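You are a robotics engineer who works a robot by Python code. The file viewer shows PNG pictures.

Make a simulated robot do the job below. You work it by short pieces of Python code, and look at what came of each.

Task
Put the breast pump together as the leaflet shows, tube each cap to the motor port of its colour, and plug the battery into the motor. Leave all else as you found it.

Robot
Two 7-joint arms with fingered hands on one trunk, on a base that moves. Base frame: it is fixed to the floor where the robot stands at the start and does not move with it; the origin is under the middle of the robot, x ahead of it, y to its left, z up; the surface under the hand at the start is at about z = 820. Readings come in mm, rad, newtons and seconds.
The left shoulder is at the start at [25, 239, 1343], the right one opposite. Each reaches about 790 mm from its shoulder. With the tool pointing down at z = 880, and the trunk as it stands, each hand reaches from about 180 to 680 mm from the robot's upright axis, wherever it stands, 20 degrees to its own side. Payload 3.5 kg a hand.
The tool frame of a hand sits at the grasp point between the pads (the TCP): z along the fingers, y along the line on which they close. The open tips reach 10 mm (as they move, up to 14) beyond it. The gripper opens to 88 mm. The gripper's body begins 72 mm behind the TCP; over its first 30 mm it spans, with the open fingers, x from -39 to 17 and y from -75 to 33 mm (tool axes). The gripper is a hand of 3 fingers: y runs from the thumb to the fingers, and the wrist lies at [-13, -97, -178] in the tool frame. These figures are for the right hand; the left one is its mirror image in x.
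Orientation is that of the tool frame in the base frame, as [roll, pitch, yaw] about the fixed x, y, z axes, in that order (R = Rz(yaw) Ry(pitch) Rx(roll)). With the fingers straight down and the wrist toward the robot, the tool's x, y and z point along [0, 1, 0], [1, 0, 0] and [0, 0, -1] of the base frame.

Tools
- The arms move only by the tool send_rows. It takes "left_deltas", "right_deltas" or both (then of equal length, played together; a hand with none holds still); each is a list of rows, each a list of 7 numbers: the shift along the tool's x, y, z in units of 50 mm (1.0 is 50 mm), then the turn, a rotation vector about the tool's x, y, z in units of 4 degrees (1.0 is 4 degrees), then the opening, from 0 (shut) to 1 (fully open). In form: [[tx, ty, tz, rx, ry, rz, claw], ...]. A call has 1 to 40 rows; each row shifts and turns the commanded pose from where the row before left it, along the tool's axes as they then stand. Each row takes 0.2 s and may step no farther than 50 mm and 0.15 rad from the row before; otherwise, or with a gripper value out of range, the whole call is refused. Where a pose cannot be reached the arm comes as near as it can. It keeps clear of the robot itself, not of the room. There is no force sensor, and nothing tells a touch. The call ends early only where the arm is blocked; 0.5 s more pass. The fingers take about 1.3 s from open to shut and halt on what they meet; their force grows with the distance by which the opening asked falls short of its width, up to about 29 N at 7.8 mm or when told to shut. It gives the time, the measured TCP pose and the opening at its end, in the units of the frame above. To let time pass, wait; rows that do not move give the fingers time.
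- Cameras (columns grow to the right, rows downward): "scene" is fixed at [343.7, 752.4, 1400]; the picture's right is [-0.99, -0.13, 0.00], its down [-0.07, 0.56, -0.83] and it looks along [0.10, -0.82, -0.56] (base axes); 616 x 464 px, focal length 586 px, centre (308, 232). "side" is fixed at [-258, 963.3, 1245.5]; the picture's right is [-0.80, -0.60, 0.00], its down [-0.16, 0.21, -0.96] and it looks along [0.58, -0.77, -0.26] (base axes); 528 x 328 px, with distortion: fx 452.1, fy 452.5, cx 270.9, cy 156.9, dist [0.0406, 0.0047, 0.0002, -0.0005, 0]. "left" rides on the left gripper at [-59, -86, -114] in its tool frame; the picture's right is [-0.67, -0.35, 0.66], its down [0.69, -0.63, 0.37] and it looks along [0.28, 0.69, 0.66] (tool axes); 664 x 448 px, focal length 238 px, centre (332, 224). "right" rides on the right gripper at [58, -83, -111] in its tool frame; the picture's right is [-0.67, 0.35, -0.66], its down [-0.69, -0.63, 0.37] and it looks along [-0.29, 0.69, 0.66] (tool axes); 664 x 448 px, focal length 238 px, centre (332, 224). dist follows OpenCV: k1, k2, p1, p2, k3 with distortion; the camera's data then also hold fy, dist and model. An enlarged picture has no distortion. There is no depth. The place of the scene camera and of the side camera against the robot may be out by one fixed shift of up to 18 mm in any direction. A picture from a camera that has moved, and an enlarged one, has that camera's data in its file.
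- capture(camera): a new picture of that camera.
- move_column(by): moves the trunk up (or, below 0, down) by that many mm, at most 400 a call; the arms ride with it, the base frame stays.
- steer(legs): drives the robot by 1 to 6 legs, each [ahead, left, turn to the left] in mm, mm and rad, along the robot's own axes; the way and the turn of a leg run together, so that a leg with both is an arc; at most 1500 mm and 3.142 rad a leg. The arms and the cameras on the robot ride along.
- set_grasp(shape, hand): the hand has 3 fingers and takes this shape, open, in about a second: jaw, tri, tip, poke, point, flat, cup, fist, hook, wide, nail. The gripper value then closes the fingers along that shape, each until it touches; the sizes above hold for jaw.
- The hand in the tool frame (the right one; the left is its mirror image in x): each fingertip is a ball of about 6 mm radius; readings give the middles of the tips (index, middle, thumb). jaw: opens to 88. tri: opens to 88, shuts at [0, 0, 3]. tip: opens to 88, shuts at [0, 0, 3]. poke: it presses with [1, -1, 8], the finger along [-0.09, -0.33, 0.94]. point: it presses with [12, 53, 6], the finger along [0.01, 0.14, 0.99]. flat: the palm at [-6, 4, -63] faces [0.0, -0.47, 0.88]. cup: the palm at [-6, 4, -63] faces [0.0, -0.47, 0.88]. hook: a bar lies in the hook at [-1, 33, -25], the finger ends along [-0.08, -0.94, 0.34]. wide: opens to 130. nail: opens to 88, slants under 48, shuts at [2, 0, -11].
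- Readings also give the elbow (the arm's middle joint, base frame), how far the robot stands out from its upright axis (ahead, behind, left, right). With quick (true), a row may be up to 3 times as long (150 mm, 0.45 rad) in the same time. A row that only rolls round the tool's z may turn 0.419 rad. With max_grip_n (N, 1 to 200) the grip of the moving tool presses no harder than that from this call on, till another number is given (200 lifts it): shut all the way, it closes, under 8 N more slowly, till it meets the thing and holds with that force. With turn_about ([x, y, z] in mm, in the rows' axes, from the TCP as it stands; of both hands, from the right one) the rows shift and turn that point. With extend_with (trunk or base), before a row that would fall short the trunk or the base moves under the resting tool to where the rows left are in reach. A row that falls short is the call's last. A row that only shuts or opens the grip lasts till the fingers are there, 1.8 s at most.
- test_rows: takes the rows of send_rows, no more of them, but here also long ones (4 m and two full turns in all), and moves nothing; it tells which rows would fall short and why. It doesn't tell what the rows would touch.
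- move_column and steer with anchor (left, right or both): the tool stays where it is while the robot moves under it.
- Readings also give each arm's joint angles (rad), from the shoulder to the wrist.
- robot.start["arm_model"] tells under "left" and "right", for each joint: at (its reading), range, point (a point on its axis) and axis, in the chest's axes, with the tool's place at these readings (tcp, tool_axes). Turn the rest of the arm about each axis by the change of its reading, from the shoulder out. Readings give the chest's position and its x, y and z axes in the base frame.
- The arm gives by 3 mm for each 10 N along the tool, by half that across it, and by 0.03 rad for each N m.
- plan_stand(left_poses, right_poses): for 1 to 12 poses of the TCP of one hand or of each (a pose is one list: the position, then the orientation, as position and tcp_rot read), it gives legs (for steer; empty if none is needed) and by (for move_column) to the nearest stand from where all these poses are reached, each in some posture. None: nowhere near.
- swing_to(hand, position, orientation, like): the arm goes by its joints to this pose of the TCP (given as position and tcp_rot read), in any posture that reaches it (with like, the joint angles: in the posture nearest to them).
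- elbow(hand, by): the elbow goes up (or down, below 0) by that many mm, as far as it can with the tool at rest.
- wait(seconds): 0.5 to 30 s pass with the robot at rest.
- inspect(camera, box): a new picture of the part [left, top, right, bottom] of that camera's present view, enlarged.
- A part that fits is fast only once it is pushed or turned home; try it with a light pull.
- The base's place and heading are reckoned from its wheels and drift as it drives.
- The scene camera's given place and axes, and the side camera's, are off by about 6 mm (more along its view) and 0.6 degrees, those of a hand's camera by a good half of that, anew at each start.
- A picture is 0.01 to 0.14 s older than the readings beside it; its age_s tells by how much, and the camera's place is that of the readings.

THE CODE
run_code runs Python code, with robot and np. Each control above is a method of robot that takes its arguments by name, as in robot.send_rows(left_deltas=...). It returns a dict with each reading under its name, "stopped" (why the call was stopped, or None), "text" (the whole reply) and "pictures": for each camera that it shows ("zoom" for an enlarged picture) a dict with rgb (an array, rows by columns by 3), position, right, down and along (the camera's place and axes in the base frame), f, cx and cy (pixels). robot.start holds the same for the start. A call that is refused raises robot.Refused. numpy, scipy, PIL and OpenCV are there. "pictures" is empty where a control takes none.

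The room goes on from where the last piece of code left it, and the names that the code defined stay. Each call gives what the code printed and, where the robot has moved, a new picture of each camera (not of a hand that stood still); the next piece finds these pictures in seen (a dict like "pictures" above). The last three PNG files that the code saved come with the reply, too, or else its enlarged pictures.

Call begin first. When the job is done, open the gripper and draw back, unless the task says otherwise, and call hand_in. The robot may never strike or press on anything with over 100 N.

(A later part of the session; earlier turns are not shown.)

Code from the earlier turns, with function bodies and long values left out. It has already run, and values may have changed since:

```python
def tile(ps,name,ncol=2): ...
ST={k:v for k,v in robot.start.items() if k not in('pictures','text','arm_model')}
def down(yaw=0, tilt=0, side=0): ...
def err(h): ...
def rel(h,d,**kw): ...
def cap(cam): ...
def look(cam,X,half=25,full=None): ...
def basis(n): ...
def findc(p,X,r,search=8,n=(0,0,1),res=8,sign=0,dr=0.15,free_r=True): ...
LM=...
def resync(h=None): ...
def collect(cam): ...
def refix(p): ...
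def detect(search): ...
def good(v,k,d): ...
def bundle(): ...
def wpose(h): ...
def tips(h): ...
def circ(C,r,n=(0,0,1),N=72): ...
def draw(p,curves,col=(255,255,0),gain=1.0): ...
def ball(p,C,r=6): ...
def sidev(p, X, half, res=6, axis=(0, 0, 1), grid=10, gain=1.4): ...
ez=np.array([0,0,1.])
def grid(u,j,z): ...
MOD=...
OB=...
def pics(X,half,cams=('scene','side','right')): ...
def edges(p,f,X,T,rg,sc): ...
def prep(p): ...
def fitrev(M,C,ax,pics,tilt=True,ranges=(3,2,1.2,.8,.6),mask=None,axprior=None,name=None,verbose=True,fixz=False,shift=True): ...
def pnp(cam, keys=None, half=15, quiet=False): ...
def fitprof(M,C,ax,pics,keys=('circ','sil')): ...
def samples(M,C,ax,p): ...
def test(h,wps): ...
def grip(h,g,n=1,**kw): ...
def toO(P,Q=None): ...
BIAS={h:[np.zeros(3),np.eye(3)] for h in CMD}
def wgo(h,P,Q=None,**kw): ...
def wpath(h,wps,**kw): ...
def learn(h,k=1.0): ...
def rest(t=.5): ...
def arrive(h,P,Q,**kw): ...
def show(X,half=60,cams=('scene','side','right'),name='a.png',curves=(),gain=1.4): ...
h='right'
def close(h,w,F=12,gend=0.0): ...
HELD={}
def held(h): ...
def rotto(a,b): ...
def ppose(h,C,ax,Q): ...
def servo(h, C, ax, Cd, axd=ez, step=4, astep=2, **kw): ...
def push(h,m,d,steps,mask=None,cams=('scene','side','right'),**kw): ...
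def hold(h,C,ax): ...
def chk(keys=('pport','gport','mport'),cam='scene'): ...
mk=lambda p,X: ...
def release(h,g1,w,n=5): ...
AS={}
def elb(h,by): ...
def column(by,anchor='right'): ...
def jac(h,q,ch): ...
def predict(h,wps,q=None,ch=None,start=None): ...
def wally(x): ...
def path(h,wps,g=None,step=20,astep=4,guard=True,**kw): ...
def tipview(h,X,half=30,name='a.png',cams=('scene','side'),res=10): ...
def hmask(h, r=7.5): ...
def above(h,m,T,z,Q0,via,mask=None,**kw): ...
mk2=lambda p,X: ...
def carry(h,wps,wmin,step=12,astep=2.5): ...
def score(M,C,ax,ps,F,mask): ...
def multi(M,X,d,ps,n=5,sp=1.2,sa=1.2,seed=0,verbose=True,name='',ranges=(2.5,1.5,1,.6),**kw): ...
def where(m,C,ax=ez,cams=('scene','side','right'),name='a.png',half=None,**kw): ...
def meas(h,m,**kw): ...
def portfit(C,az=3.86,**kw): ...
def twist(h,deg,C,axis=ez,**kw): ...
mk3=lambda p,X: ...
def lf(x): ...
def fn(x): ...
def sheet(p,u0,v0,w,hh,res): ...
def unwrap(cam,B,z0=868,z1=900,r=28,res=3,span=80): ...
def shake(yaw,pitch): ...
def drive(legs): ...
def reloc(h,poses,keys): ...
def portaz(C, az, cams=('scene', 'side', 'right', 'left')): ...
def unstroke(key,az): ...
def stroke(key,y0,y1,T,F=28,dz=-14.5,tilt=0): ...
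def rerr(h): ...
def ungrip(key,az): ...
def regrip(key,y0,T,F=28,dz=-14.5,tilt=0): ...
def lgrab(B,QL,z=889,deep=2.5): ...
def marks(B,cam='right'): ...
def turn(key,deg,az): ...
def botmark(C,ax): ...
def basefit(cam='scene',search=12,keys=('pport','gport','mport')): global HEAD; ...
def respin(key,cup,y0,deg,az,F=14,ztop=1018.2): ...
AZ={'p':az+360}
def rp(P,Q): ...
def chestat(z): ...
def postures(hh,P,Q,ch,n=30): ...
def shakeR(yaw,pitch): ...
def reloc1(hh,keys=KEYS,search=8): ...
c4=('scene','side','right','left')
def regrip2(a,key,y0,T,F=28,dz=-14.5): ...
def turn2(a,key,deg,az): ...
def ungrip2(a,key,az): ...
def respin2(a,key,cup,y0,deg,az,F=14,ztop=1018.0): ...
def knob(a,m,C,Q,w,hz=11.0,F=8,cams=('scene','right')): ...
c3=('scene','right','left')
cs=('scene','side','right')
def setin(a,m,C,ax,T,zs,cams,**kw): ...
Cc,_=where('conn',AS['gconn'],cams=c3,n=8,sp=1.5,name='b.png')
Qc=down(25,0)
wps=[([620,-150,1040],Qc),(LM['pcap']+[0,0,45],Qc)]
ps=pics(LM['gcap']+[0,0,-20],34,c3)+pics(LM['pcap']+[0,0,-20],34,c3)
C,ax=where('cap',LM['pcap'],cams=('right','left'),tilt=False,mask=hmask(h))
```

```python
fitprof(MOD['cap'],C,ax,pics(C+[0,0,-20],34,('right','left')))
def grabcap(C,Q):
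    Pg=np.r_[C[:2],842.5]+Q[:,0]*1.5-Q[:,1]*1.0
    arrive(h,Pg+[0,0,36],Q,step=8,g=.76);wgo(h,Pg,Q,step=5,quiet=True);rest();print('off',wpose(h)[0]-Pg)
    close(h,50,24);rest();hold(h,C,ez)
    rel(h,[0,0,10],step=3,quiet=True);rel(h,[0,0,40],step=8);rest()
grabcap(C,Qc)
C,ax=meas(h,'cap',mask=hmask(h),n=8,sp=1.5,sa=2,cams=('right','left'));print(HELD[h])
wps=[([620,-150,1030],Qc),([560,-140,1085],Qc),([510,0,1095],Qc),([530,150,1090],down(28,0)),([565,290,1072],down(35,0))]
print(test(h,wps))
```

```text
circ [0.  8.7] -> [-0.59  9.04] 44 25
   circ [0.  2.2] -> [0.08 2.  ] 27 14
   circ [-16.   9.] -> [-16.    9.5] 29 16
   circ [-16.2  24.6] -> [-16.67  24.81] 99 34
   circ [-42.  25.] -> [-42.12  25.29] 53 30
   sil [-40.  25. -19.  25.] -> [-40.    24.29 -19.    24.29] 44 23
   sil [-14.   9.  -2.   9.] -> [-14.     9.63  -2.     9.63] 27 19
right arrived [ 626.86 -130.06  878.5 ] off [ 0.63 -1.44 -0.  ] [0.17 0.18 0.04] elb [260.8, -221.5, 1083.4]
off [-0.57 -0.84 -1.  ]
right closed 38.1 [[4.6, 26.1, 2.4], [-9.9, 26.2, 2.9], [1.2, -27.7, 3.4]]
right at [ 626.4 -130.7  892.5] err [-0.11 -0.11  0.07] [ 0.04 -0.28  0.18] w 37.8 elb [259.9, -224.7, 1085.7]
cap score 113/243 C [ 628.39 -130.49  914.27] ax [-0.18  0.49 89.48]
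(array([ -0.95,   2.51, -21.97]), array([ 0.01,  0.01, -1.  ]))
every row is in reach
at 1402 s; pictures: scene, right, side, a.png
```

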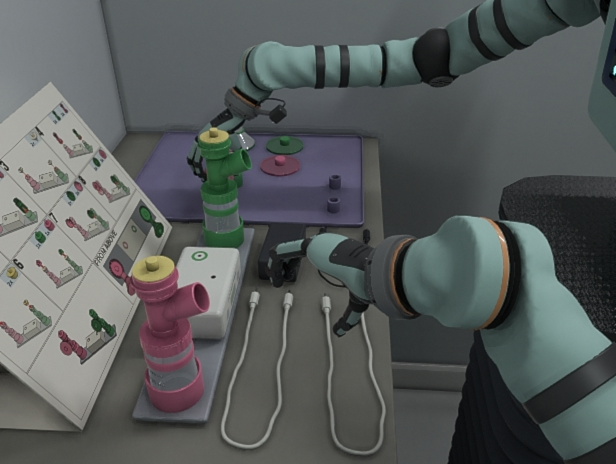

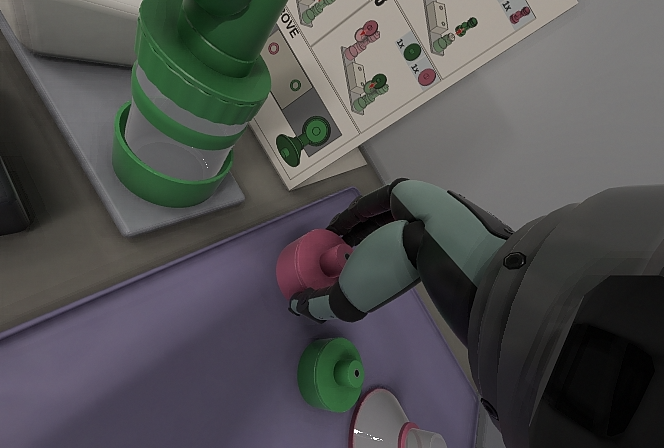

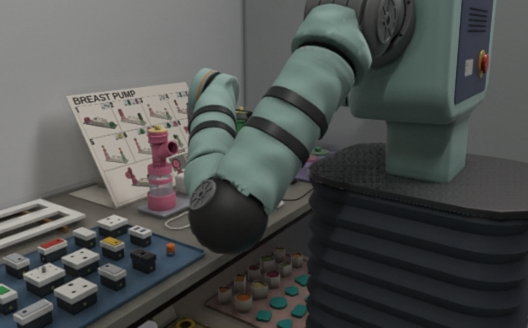

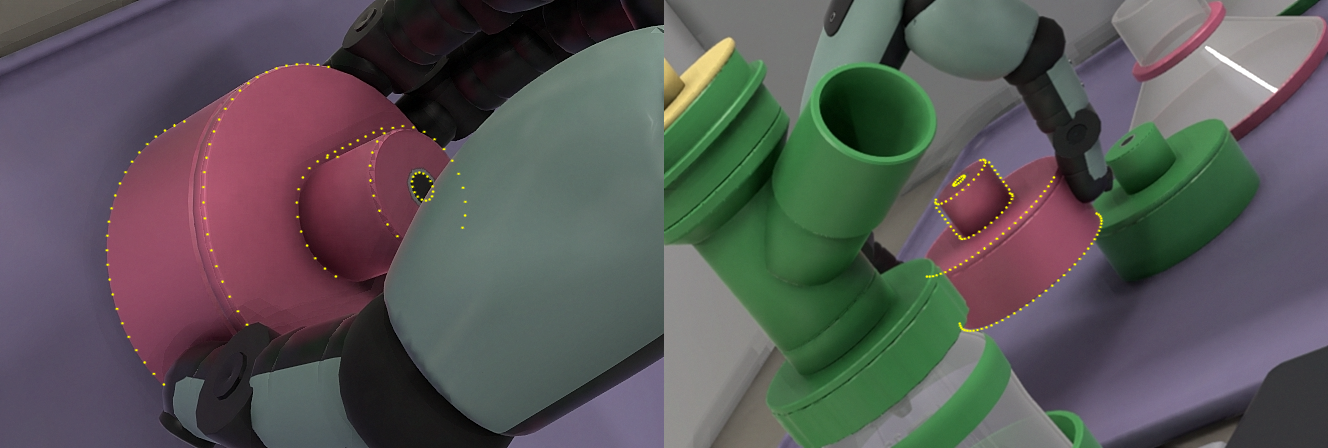

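```python
MOD['cap']=dict(prof=[(-42,25),(-17,25),(-16,24),(-15.9,9),(-.5,9),(0,8.5)],circ=[(-.4,8.8),(0.1,2.2),(-16,9.1),(-16.5,24.6),(-41.8,25)],sil=[(-40,24.9,-19,24.9),(-14,9,-2,9)])
carry(h,wps,30,step=18,astep=3);rest();learn(h)
MOD['connb']=dict(prof=MOD['conn']['prof'],circ=[c for c in MOD['conn']['circ'] if c[0]<-5],sil=MOD['conn']['sil'],);print(MOD['conn'])
C,ax=meas(h,'cap',mask=hmask(h),n=8,sp=1.5,sa=2,cams=cs);print(HELD[h])
Cc,axc=where('connb',AS['pconn'],cams=c4,n=8,sp=1.2,name='b.png')
```

```text
right at [ 619.4 -150.1 1030.2] err [-0.9   1.88  0.27] [ 0.17 -0.16  0.18] w 37.3 elb [262.9, -263.7, 1138.5]
right at [ 560.8 -142.3 1083.4] err [ 0.51 -0.25 -1.53] [ 0.06 -0.21  0.12] w 37.0 elb [231.4, -304.9, 1156.2]
right at [ 509.4   -1.  1094. ] err [-0.73  1.11 -0.93] [-0.01 -0.05  0.18] w 37.0 elb [271.6, -270.6, 1156.2]
right at [ 529.8  149.2 1090.5] err [-0.16  1.29  0.57] [-0.2  -0.14 -0.24] w 36.5 elb [338.9, -152.8, 1156.0]
right at [ 563.6  287.8 1072.3] err [-1.2  -0.15  0.37] [ 0.06  0.03 -0.02] w 36.5 elb [355.8, -22.9, 1176.1]
{'prof': [(-102, 28), (-85, 28), (-84.9, 16), (-30, 16), (-25, 22), (-10.5, 22), (-10, 24.7), (-8.5, 24.7), (-8, 22), (0, 22)], 'circ': [(-0.5, 22), (0, 19.4), (-100.9, 28.05)], 'sil': [(-23, 22, -12, 22), (-7, 22, -1, 22), (-99, 28.15, -87, 28.15), (-82, 16, -72, 16)]}
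cap score 254/394 C [ 565.77  286.76 1094.54] ax [ 0.35  0.13 89.63]
(array([ -2.67,   0.65, -23.35]), array([ 0.  ,  0.01, -1.  ]))
connb score 173/325 C [ 571.91  304.54 1018.22] ax [ 0.12 -0.03 89.88]
at 1413 s; pictures: scene, right, side, a.png, b.png
```

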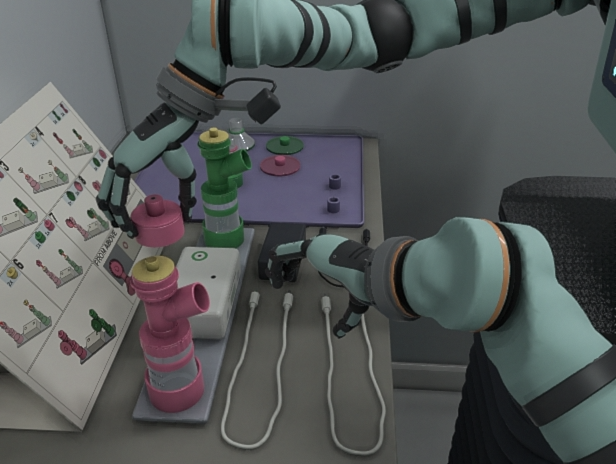

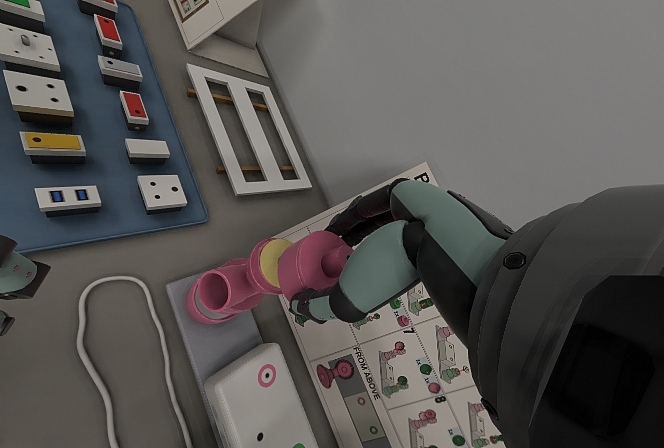

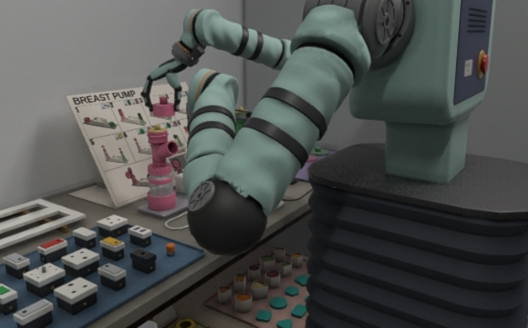

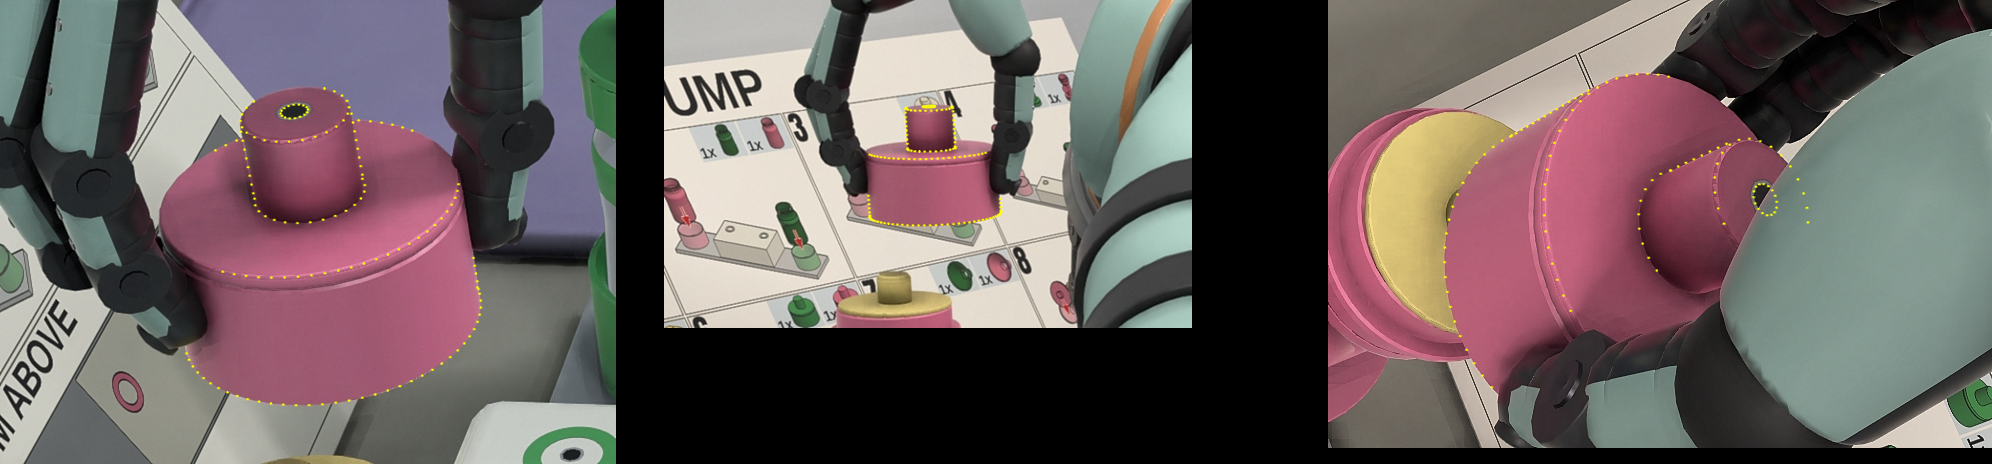

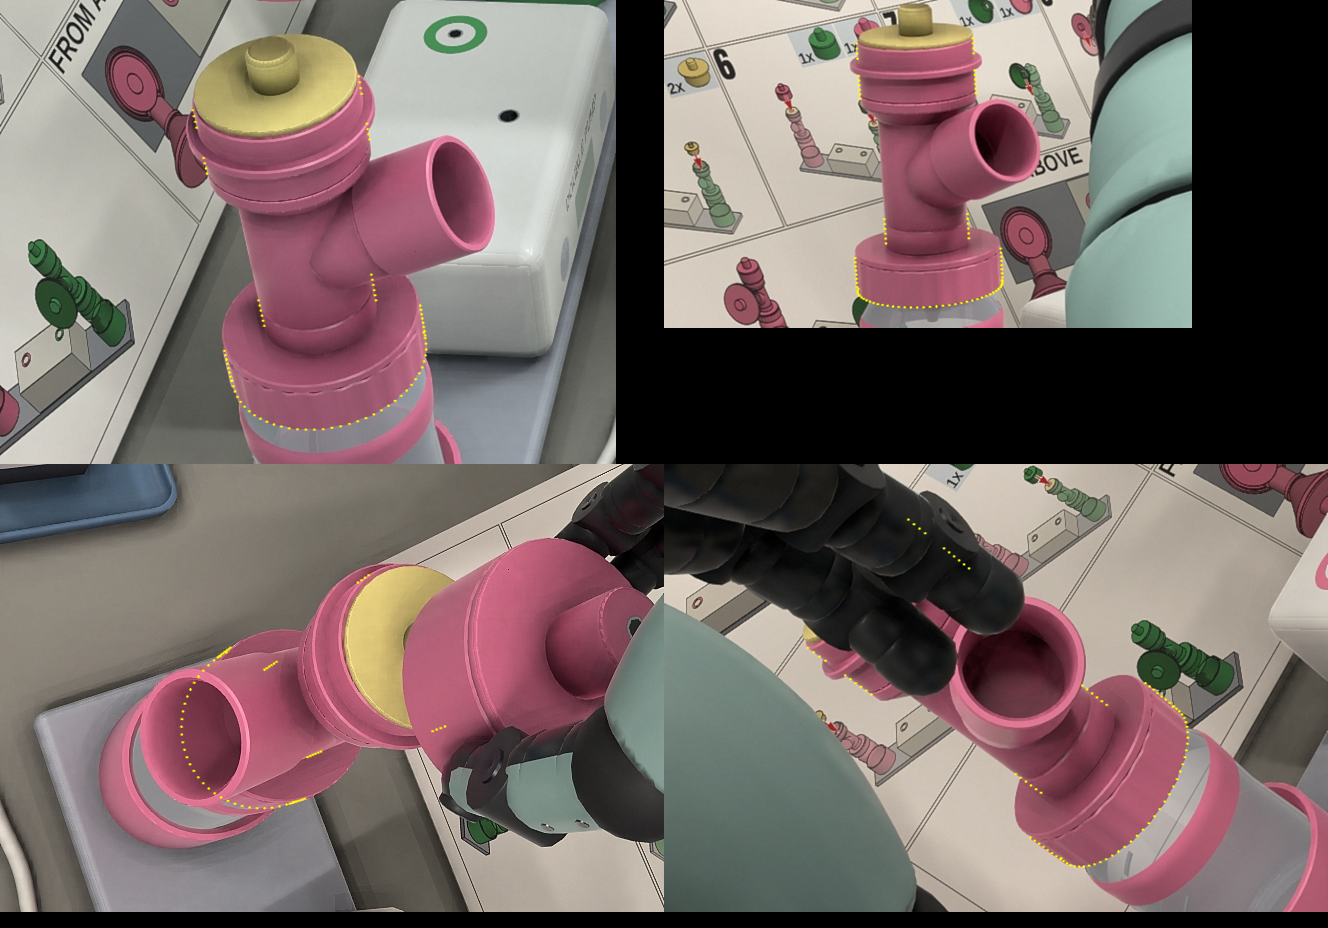

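```python
T=np.array([571.85,304.3,0])
C,ax=setin(h,'cap',C,ax,T,[1080,1068,1064.5],cs)
servo(h,C,ax,T+[0,0,1063]);learn(h)
C,ax=push(h,'cap',[0,0,-1],[3,3,3,3],mask=hmask(h),cams=cs,n=5)
```

```text
cap score 249/390 C [ 572.18  304.63 1080.06] ax [-0.09 -0.01 89.91]
cap score 242/390 C [ 571.79  303.43 1067.55] ax [ 0.03  0.26 89.74]
cap score 241/396 C [ 571.74  304.49 1064.62] ax [ 0.18 -0.26 89.68]
  step 3 C [ 572.06  304.86 1059.91] ax [ 0.06 -0.31 89.68] lag 0.5 w 36.8
  step 3 C [ 571.52  304.26 1056.95] ax [ 0.02 -0.3  89.7 ] lag 0.3 w 36.8
  step 3 C [ 572.4   304.59 1054.09] ax [ 0.05 -0.26 89.73] lag 0.3 w 36.8
  step 3 C [ 571.23  305.18 1052.45] ax [ 0.02  0.17 89.83] lag 1.3 w 36.9
at 1425 s; pictures: scene, right, side, a.png
```

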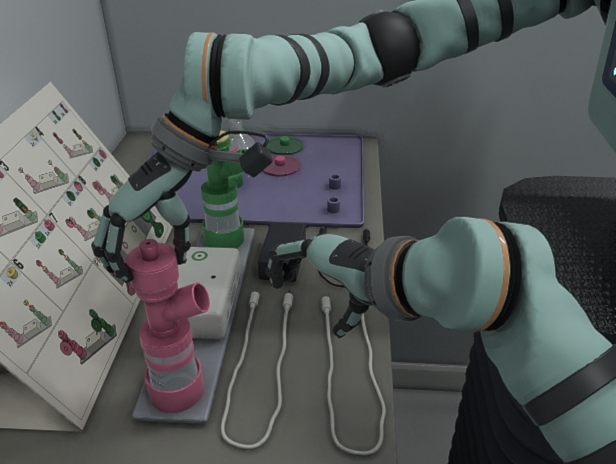

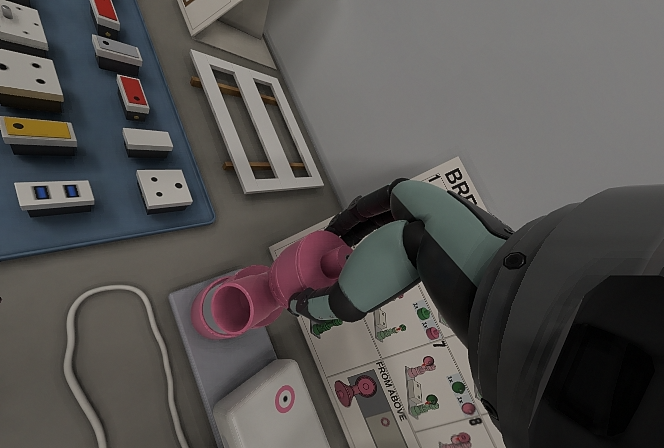

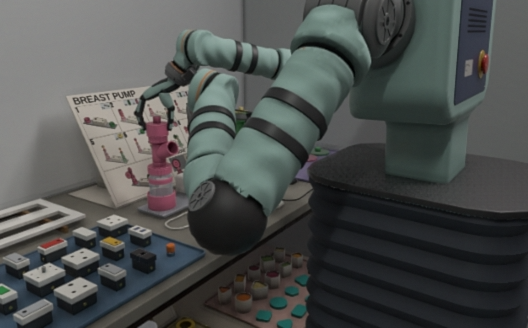

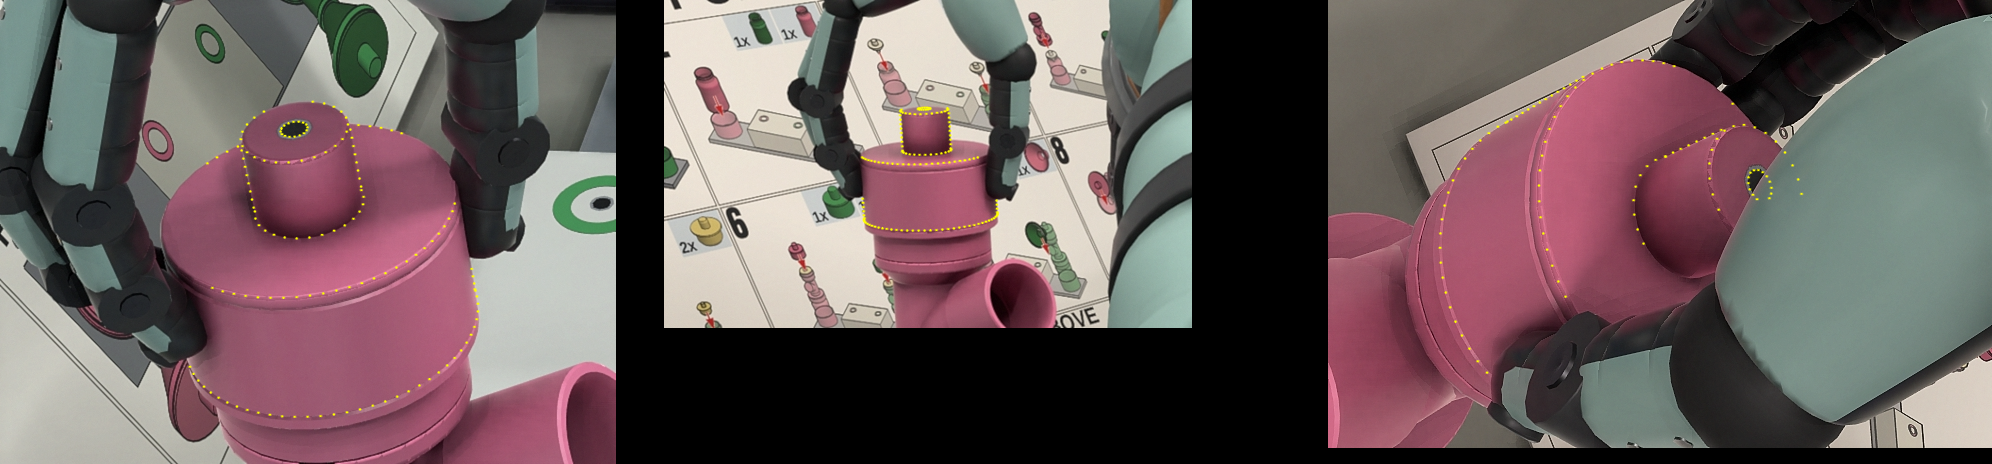

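```python
C,ax=push(h,'cap',[0,0,-1],[2,2,2,2],mask=hmask(h),cams=cs,n=5)
```

```text
step 2 C [ 571.27  305.2  1052.38] ax [ 0.03  0.16 89.84] lag 2.9 w 37.0
  step 2 C [ 571.12  305.2  1052.33] ax [-0.    0.12 89.88] lag 3.6 w 37.0
  step 2 C [ 570.59  305.22 1052.34] ax [-0.15  0.24 89.71] lag 6.9 w 37.0
  step 2 C [ 570.86  305.43 1052.31] ax [-0.03  0.09 89.91] lag 8.8 w 36.8
at 1429 s; pictures: scene, side, a.png
```

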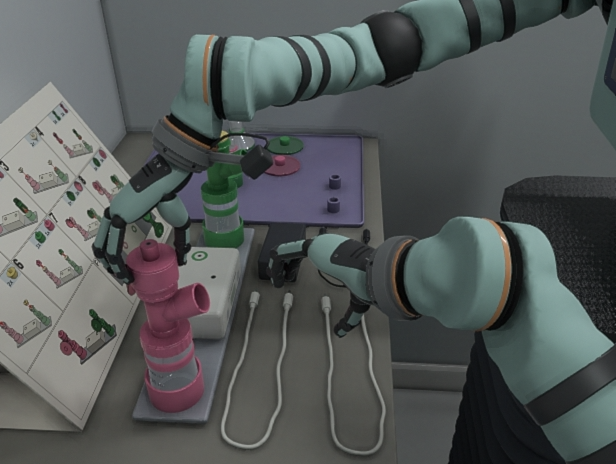

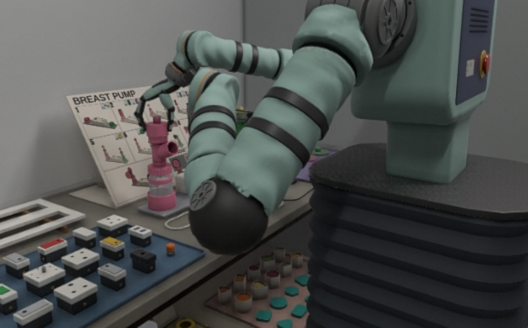

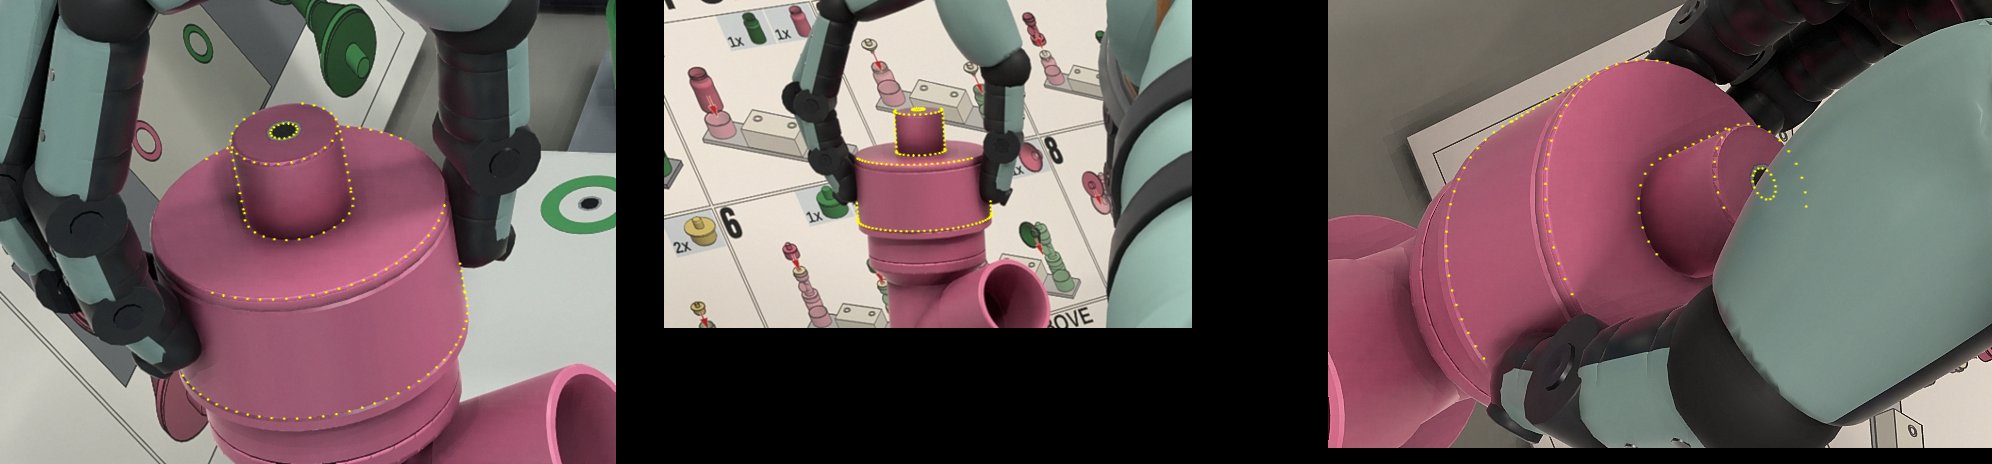

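```python
C,ax=push(h,'cap',[0,0,1],[8.5,5],mask=hmask(h),cams=cs,n=8,sp=2)
Cc2,axc=where('connb',Cc+[0,0,2],cams=c4,n=12,sp=2.2,name='b.png')
```

```text
step 8.5 C [ 570.98  305.48 1052.49] ax [-0.3   0.2  89.64] lag -0.3 w 37.2
  step 5 C [ 570.67  305.29 1055.84] ax [-0.3  -0.2  89.64] lag 1.3 w 37.1
connb score 155/324 C [ 571.46  304.64 1021.52] ax [-0.05 -0.37 89.63]
at 1433 s; pictures: scene, right, side, a.png, b.png
```

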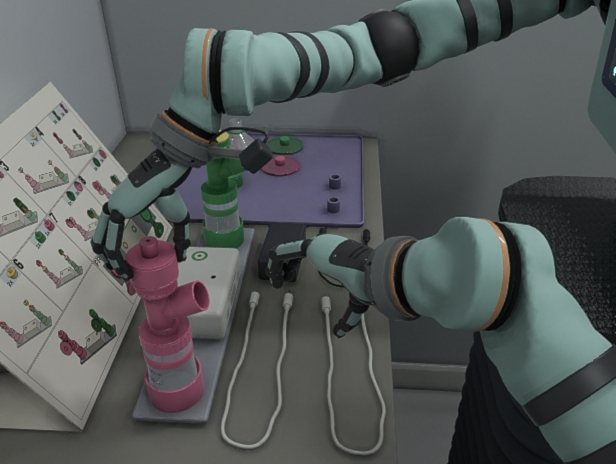

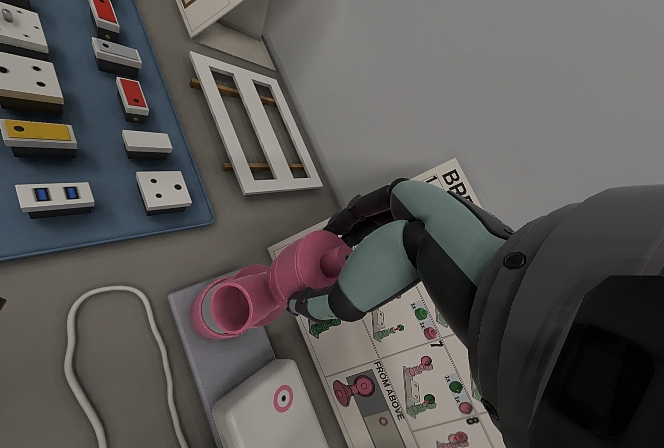

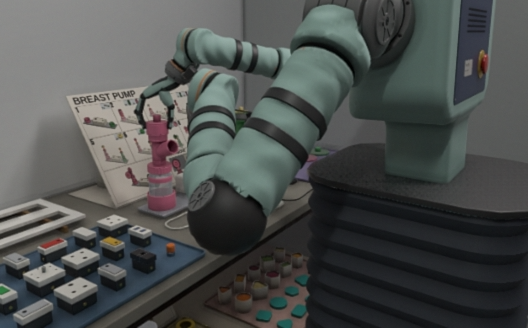

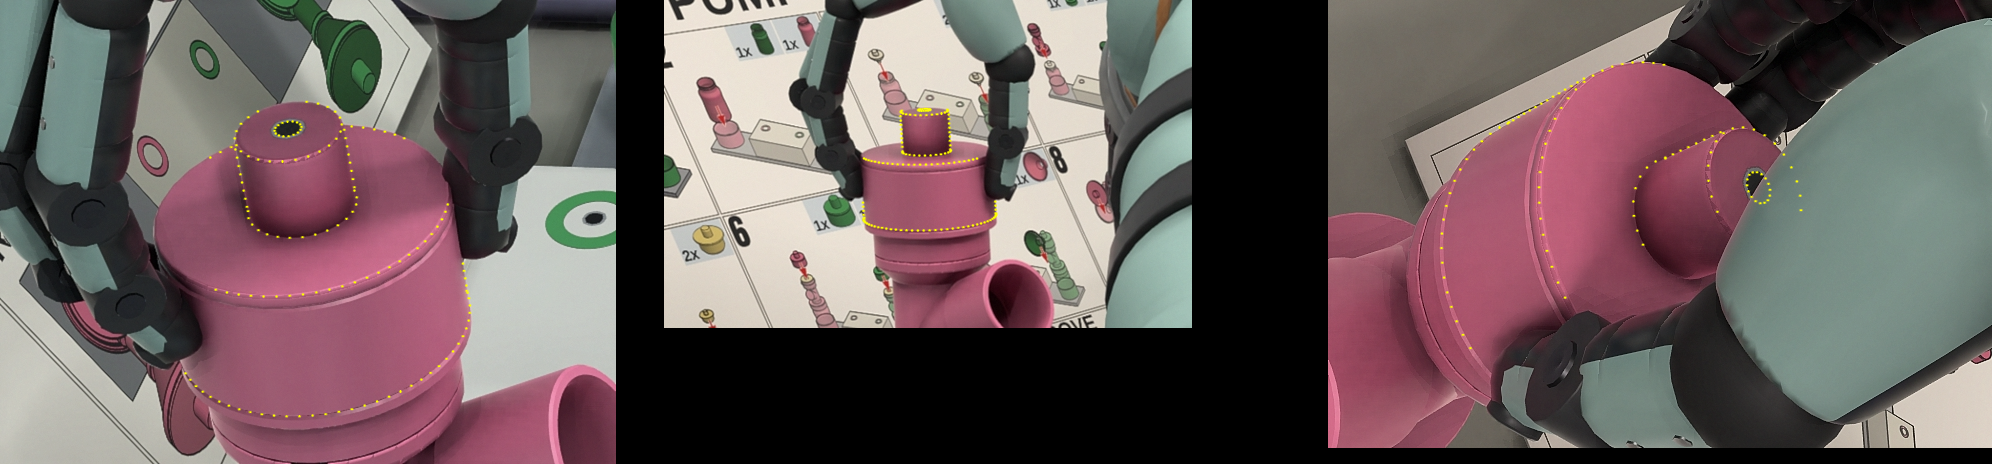

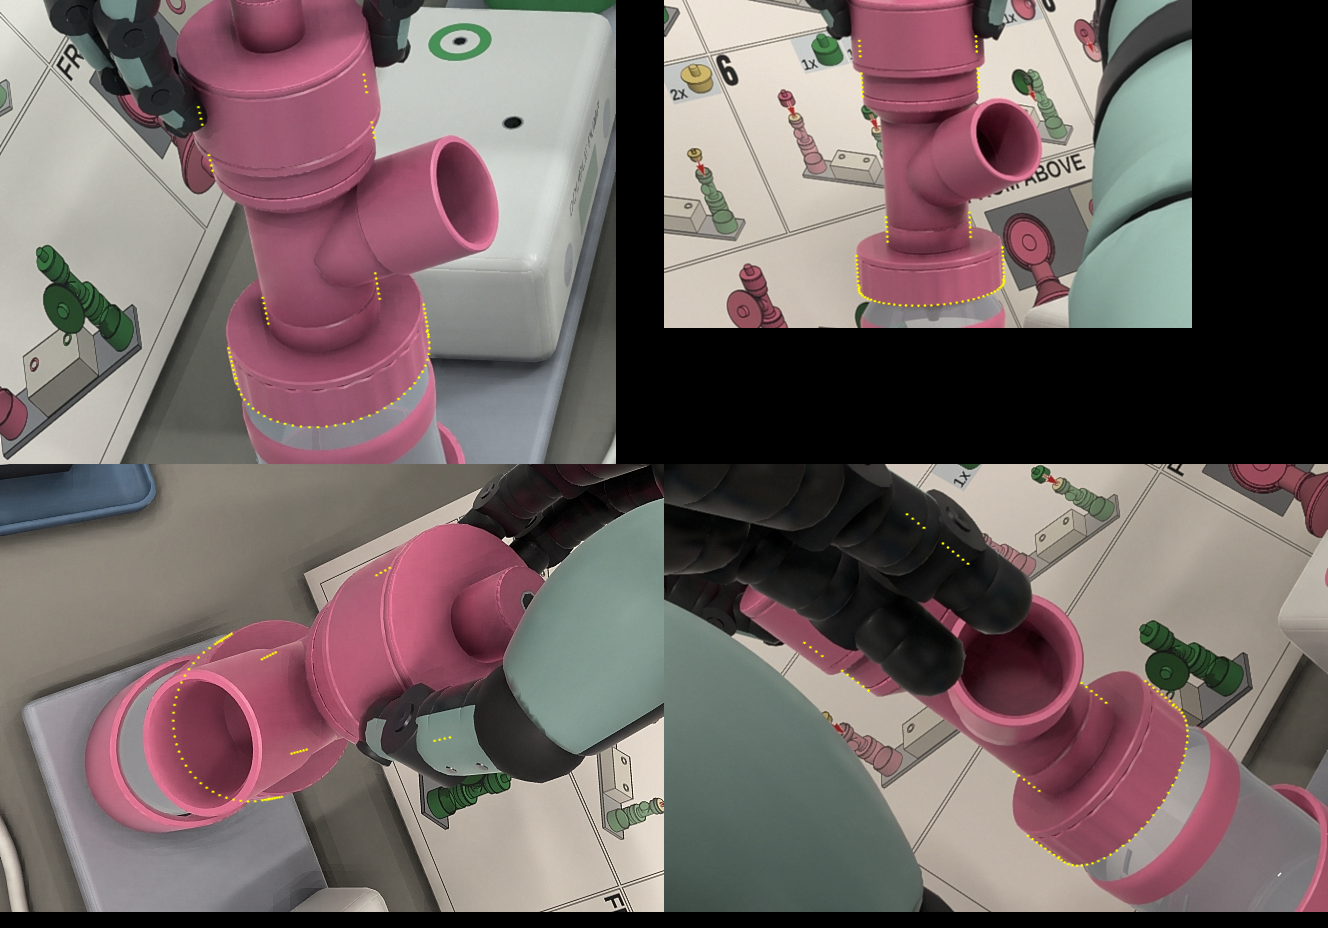

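```python
servo(h,C,ax,np.r_[OB['pcup'][:2],1052.5]);rel(h,[0,0,-9],step=1.5,quiet=True);rest()
Cc=np.r_[OB['pcup'][:2],1018.1];Cc,axc=where('connb',Cc,cams=c4,n=6,sp=1.2,name='c.png');a0=portaz(Cc,-10);print(rerr(h))
twist(h,-14,Cc,astep=2);print(rerr(h),err(h)[0]-BIAS[h][0])
Cc,axc=where('connb',Cc,cams=c4,n=6,sp=1.2,name='c.png');a1=portaz(Cc,-20)
p=look('side',Cc+[0,0,-8],14);p2=look('scene',Cc+[-8,20,-8],12);tile([np.asarray(p['rgb']),np.asarray(look('side',Cc+[-14,-18,-8],10)['rgb']),np.asarray(p2['rgb'])],'a.png',3)
```

```text
connb score 143/325 C [ 572.8   305.55 1017.97] ax [ 0.09 -0.04 89.9 ]
port az 4.0 score 0.41 median 0.10
[ 0.43 -0.63  0.12]
[ 0.17 -0.42  0.42] [-0.9   0.94  7.24]
connb score 151/325 C [ 571.58  304.91 1018.24] ax [ 0.14  0.29 89.68]
port az -11.0 score 0.38 median 0.10
at 1438 s; pictures: scene, right, side, c.png, b.png, a.png
```

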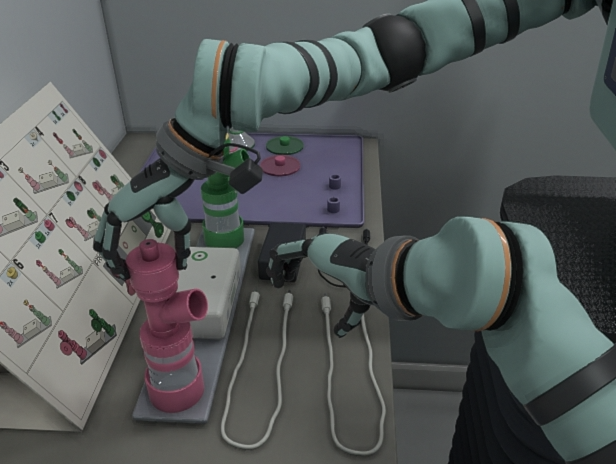

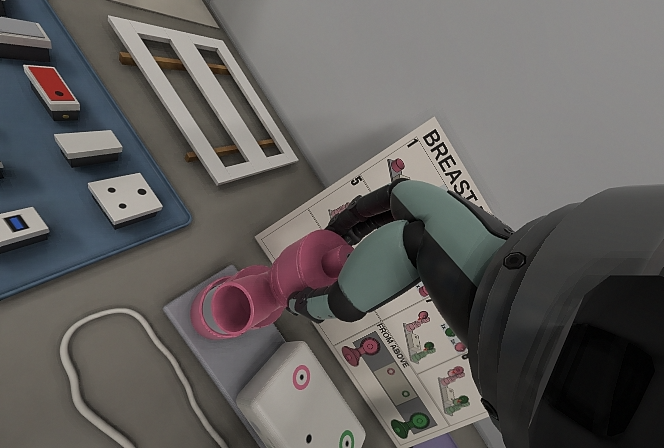

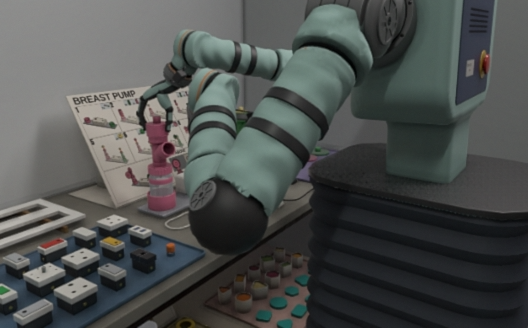

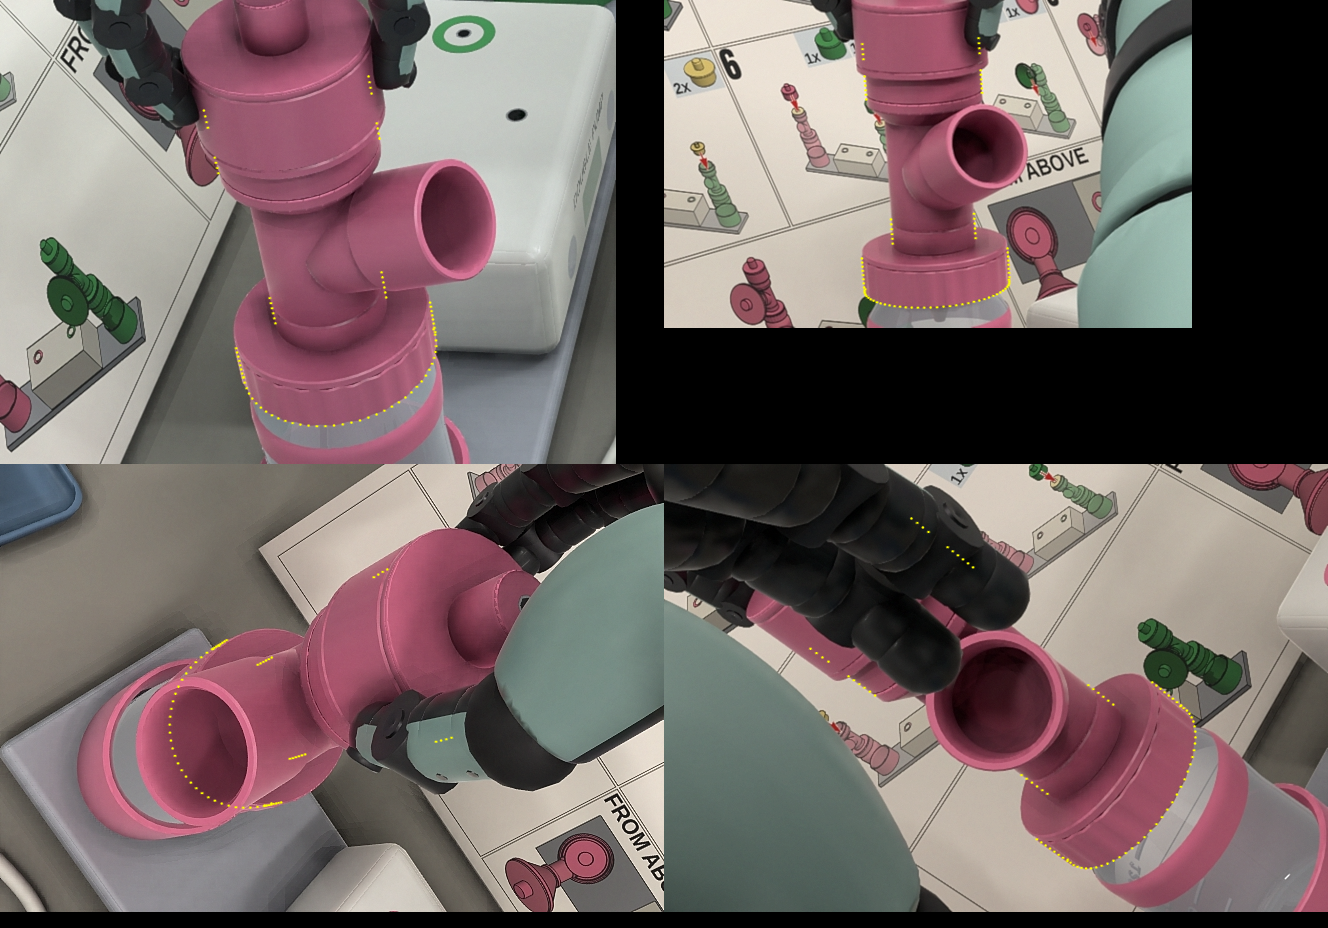

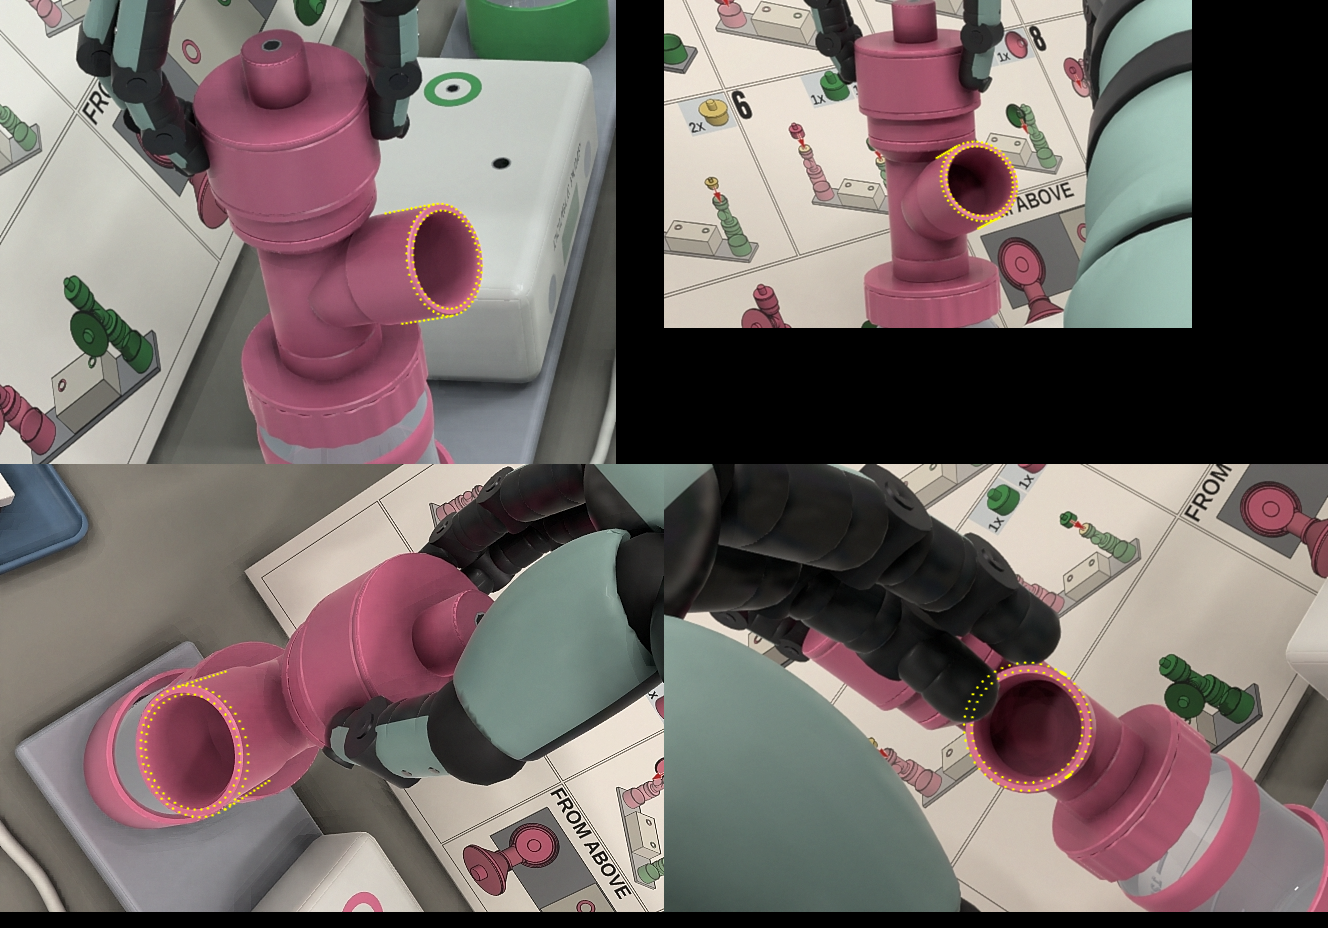

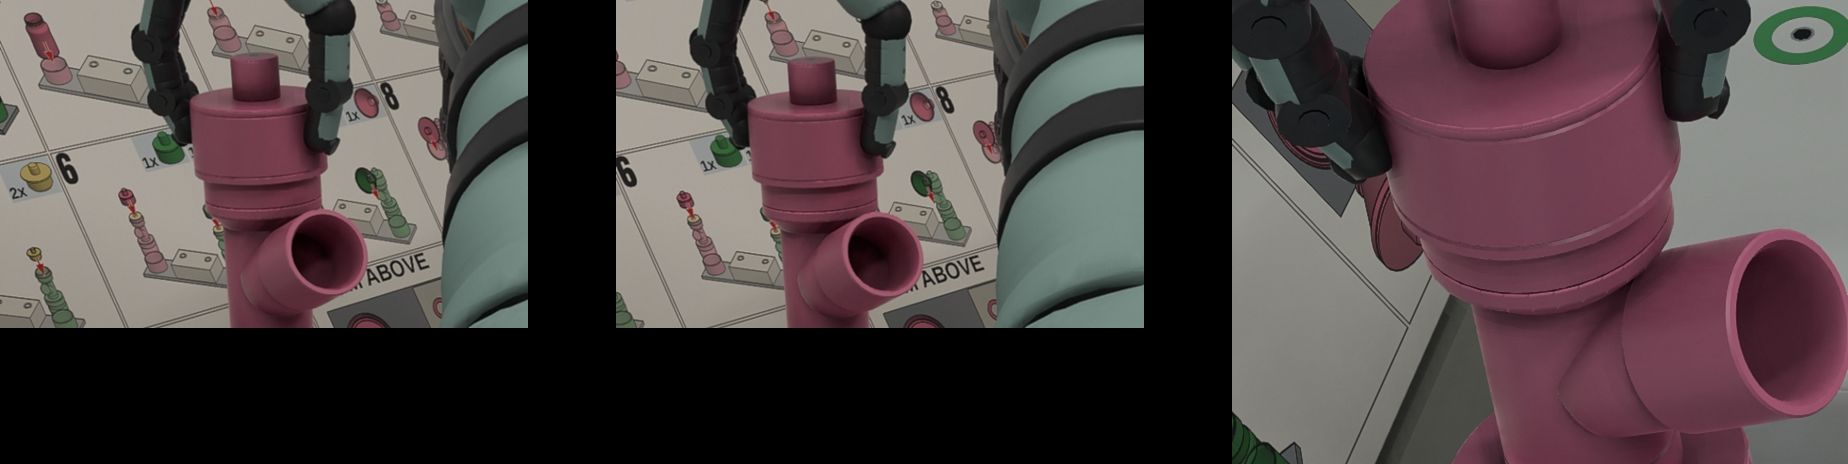

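```python
rel(h,[0,0,7],step=1.5,quiet=True);rest()
release(h,.76,46,6);rel(h,[0,0,40],step=5,quiet=True);rel(h,[0,0,20],step=10,quiet=True);rest()
AS['pcap'],a=where('cap',np.r_[Cc[:2],1052.3],cams=cs,n=6,name='b.png');AZ['p']=-11
wpath(h,[([530,150,1100],down(28,0)),([510,0,1100],down(20,0)),([560,-150,1085],down(15,0)),([625,-214,1010],down(10,0))],step=22,astep=4)
Qc=down(10,0);print(test(h,[(LM['gcap']+[0,0,-23],Qc)]))
arrive(h,LM['gcap']+[0,0,45],Qc,step=12)
C,ax=where('cap',LM['gcap'],cams=('right','left'),tilt=False,mask=hmask(h))
```

```text
right open 66.7
cap score 400/583 C [ 571.44  303.95 1052.24] ax [-0.2   0.18 89.73]
right at [ 627.2 -215.1 1010.3] err [ 0.08  0.05 -0.66] [ 0.16 -0.13  0.24] w 66.8 elb [250.9, -275.0, 1129.5]
every row is in reach
right arrived [ 632.97 -214.16  911.5 ] off [0.73 0.05 1.01] [ 0.14 -0.13 -0.08] elb [250.4, -246.7, 1096.0]
cap score 233/379 C [ 631.94 -214.57  865.17] ax [ 0.  0. 90.]
at 1456 s; pictures: scene, right, side, b.png, a.png
```

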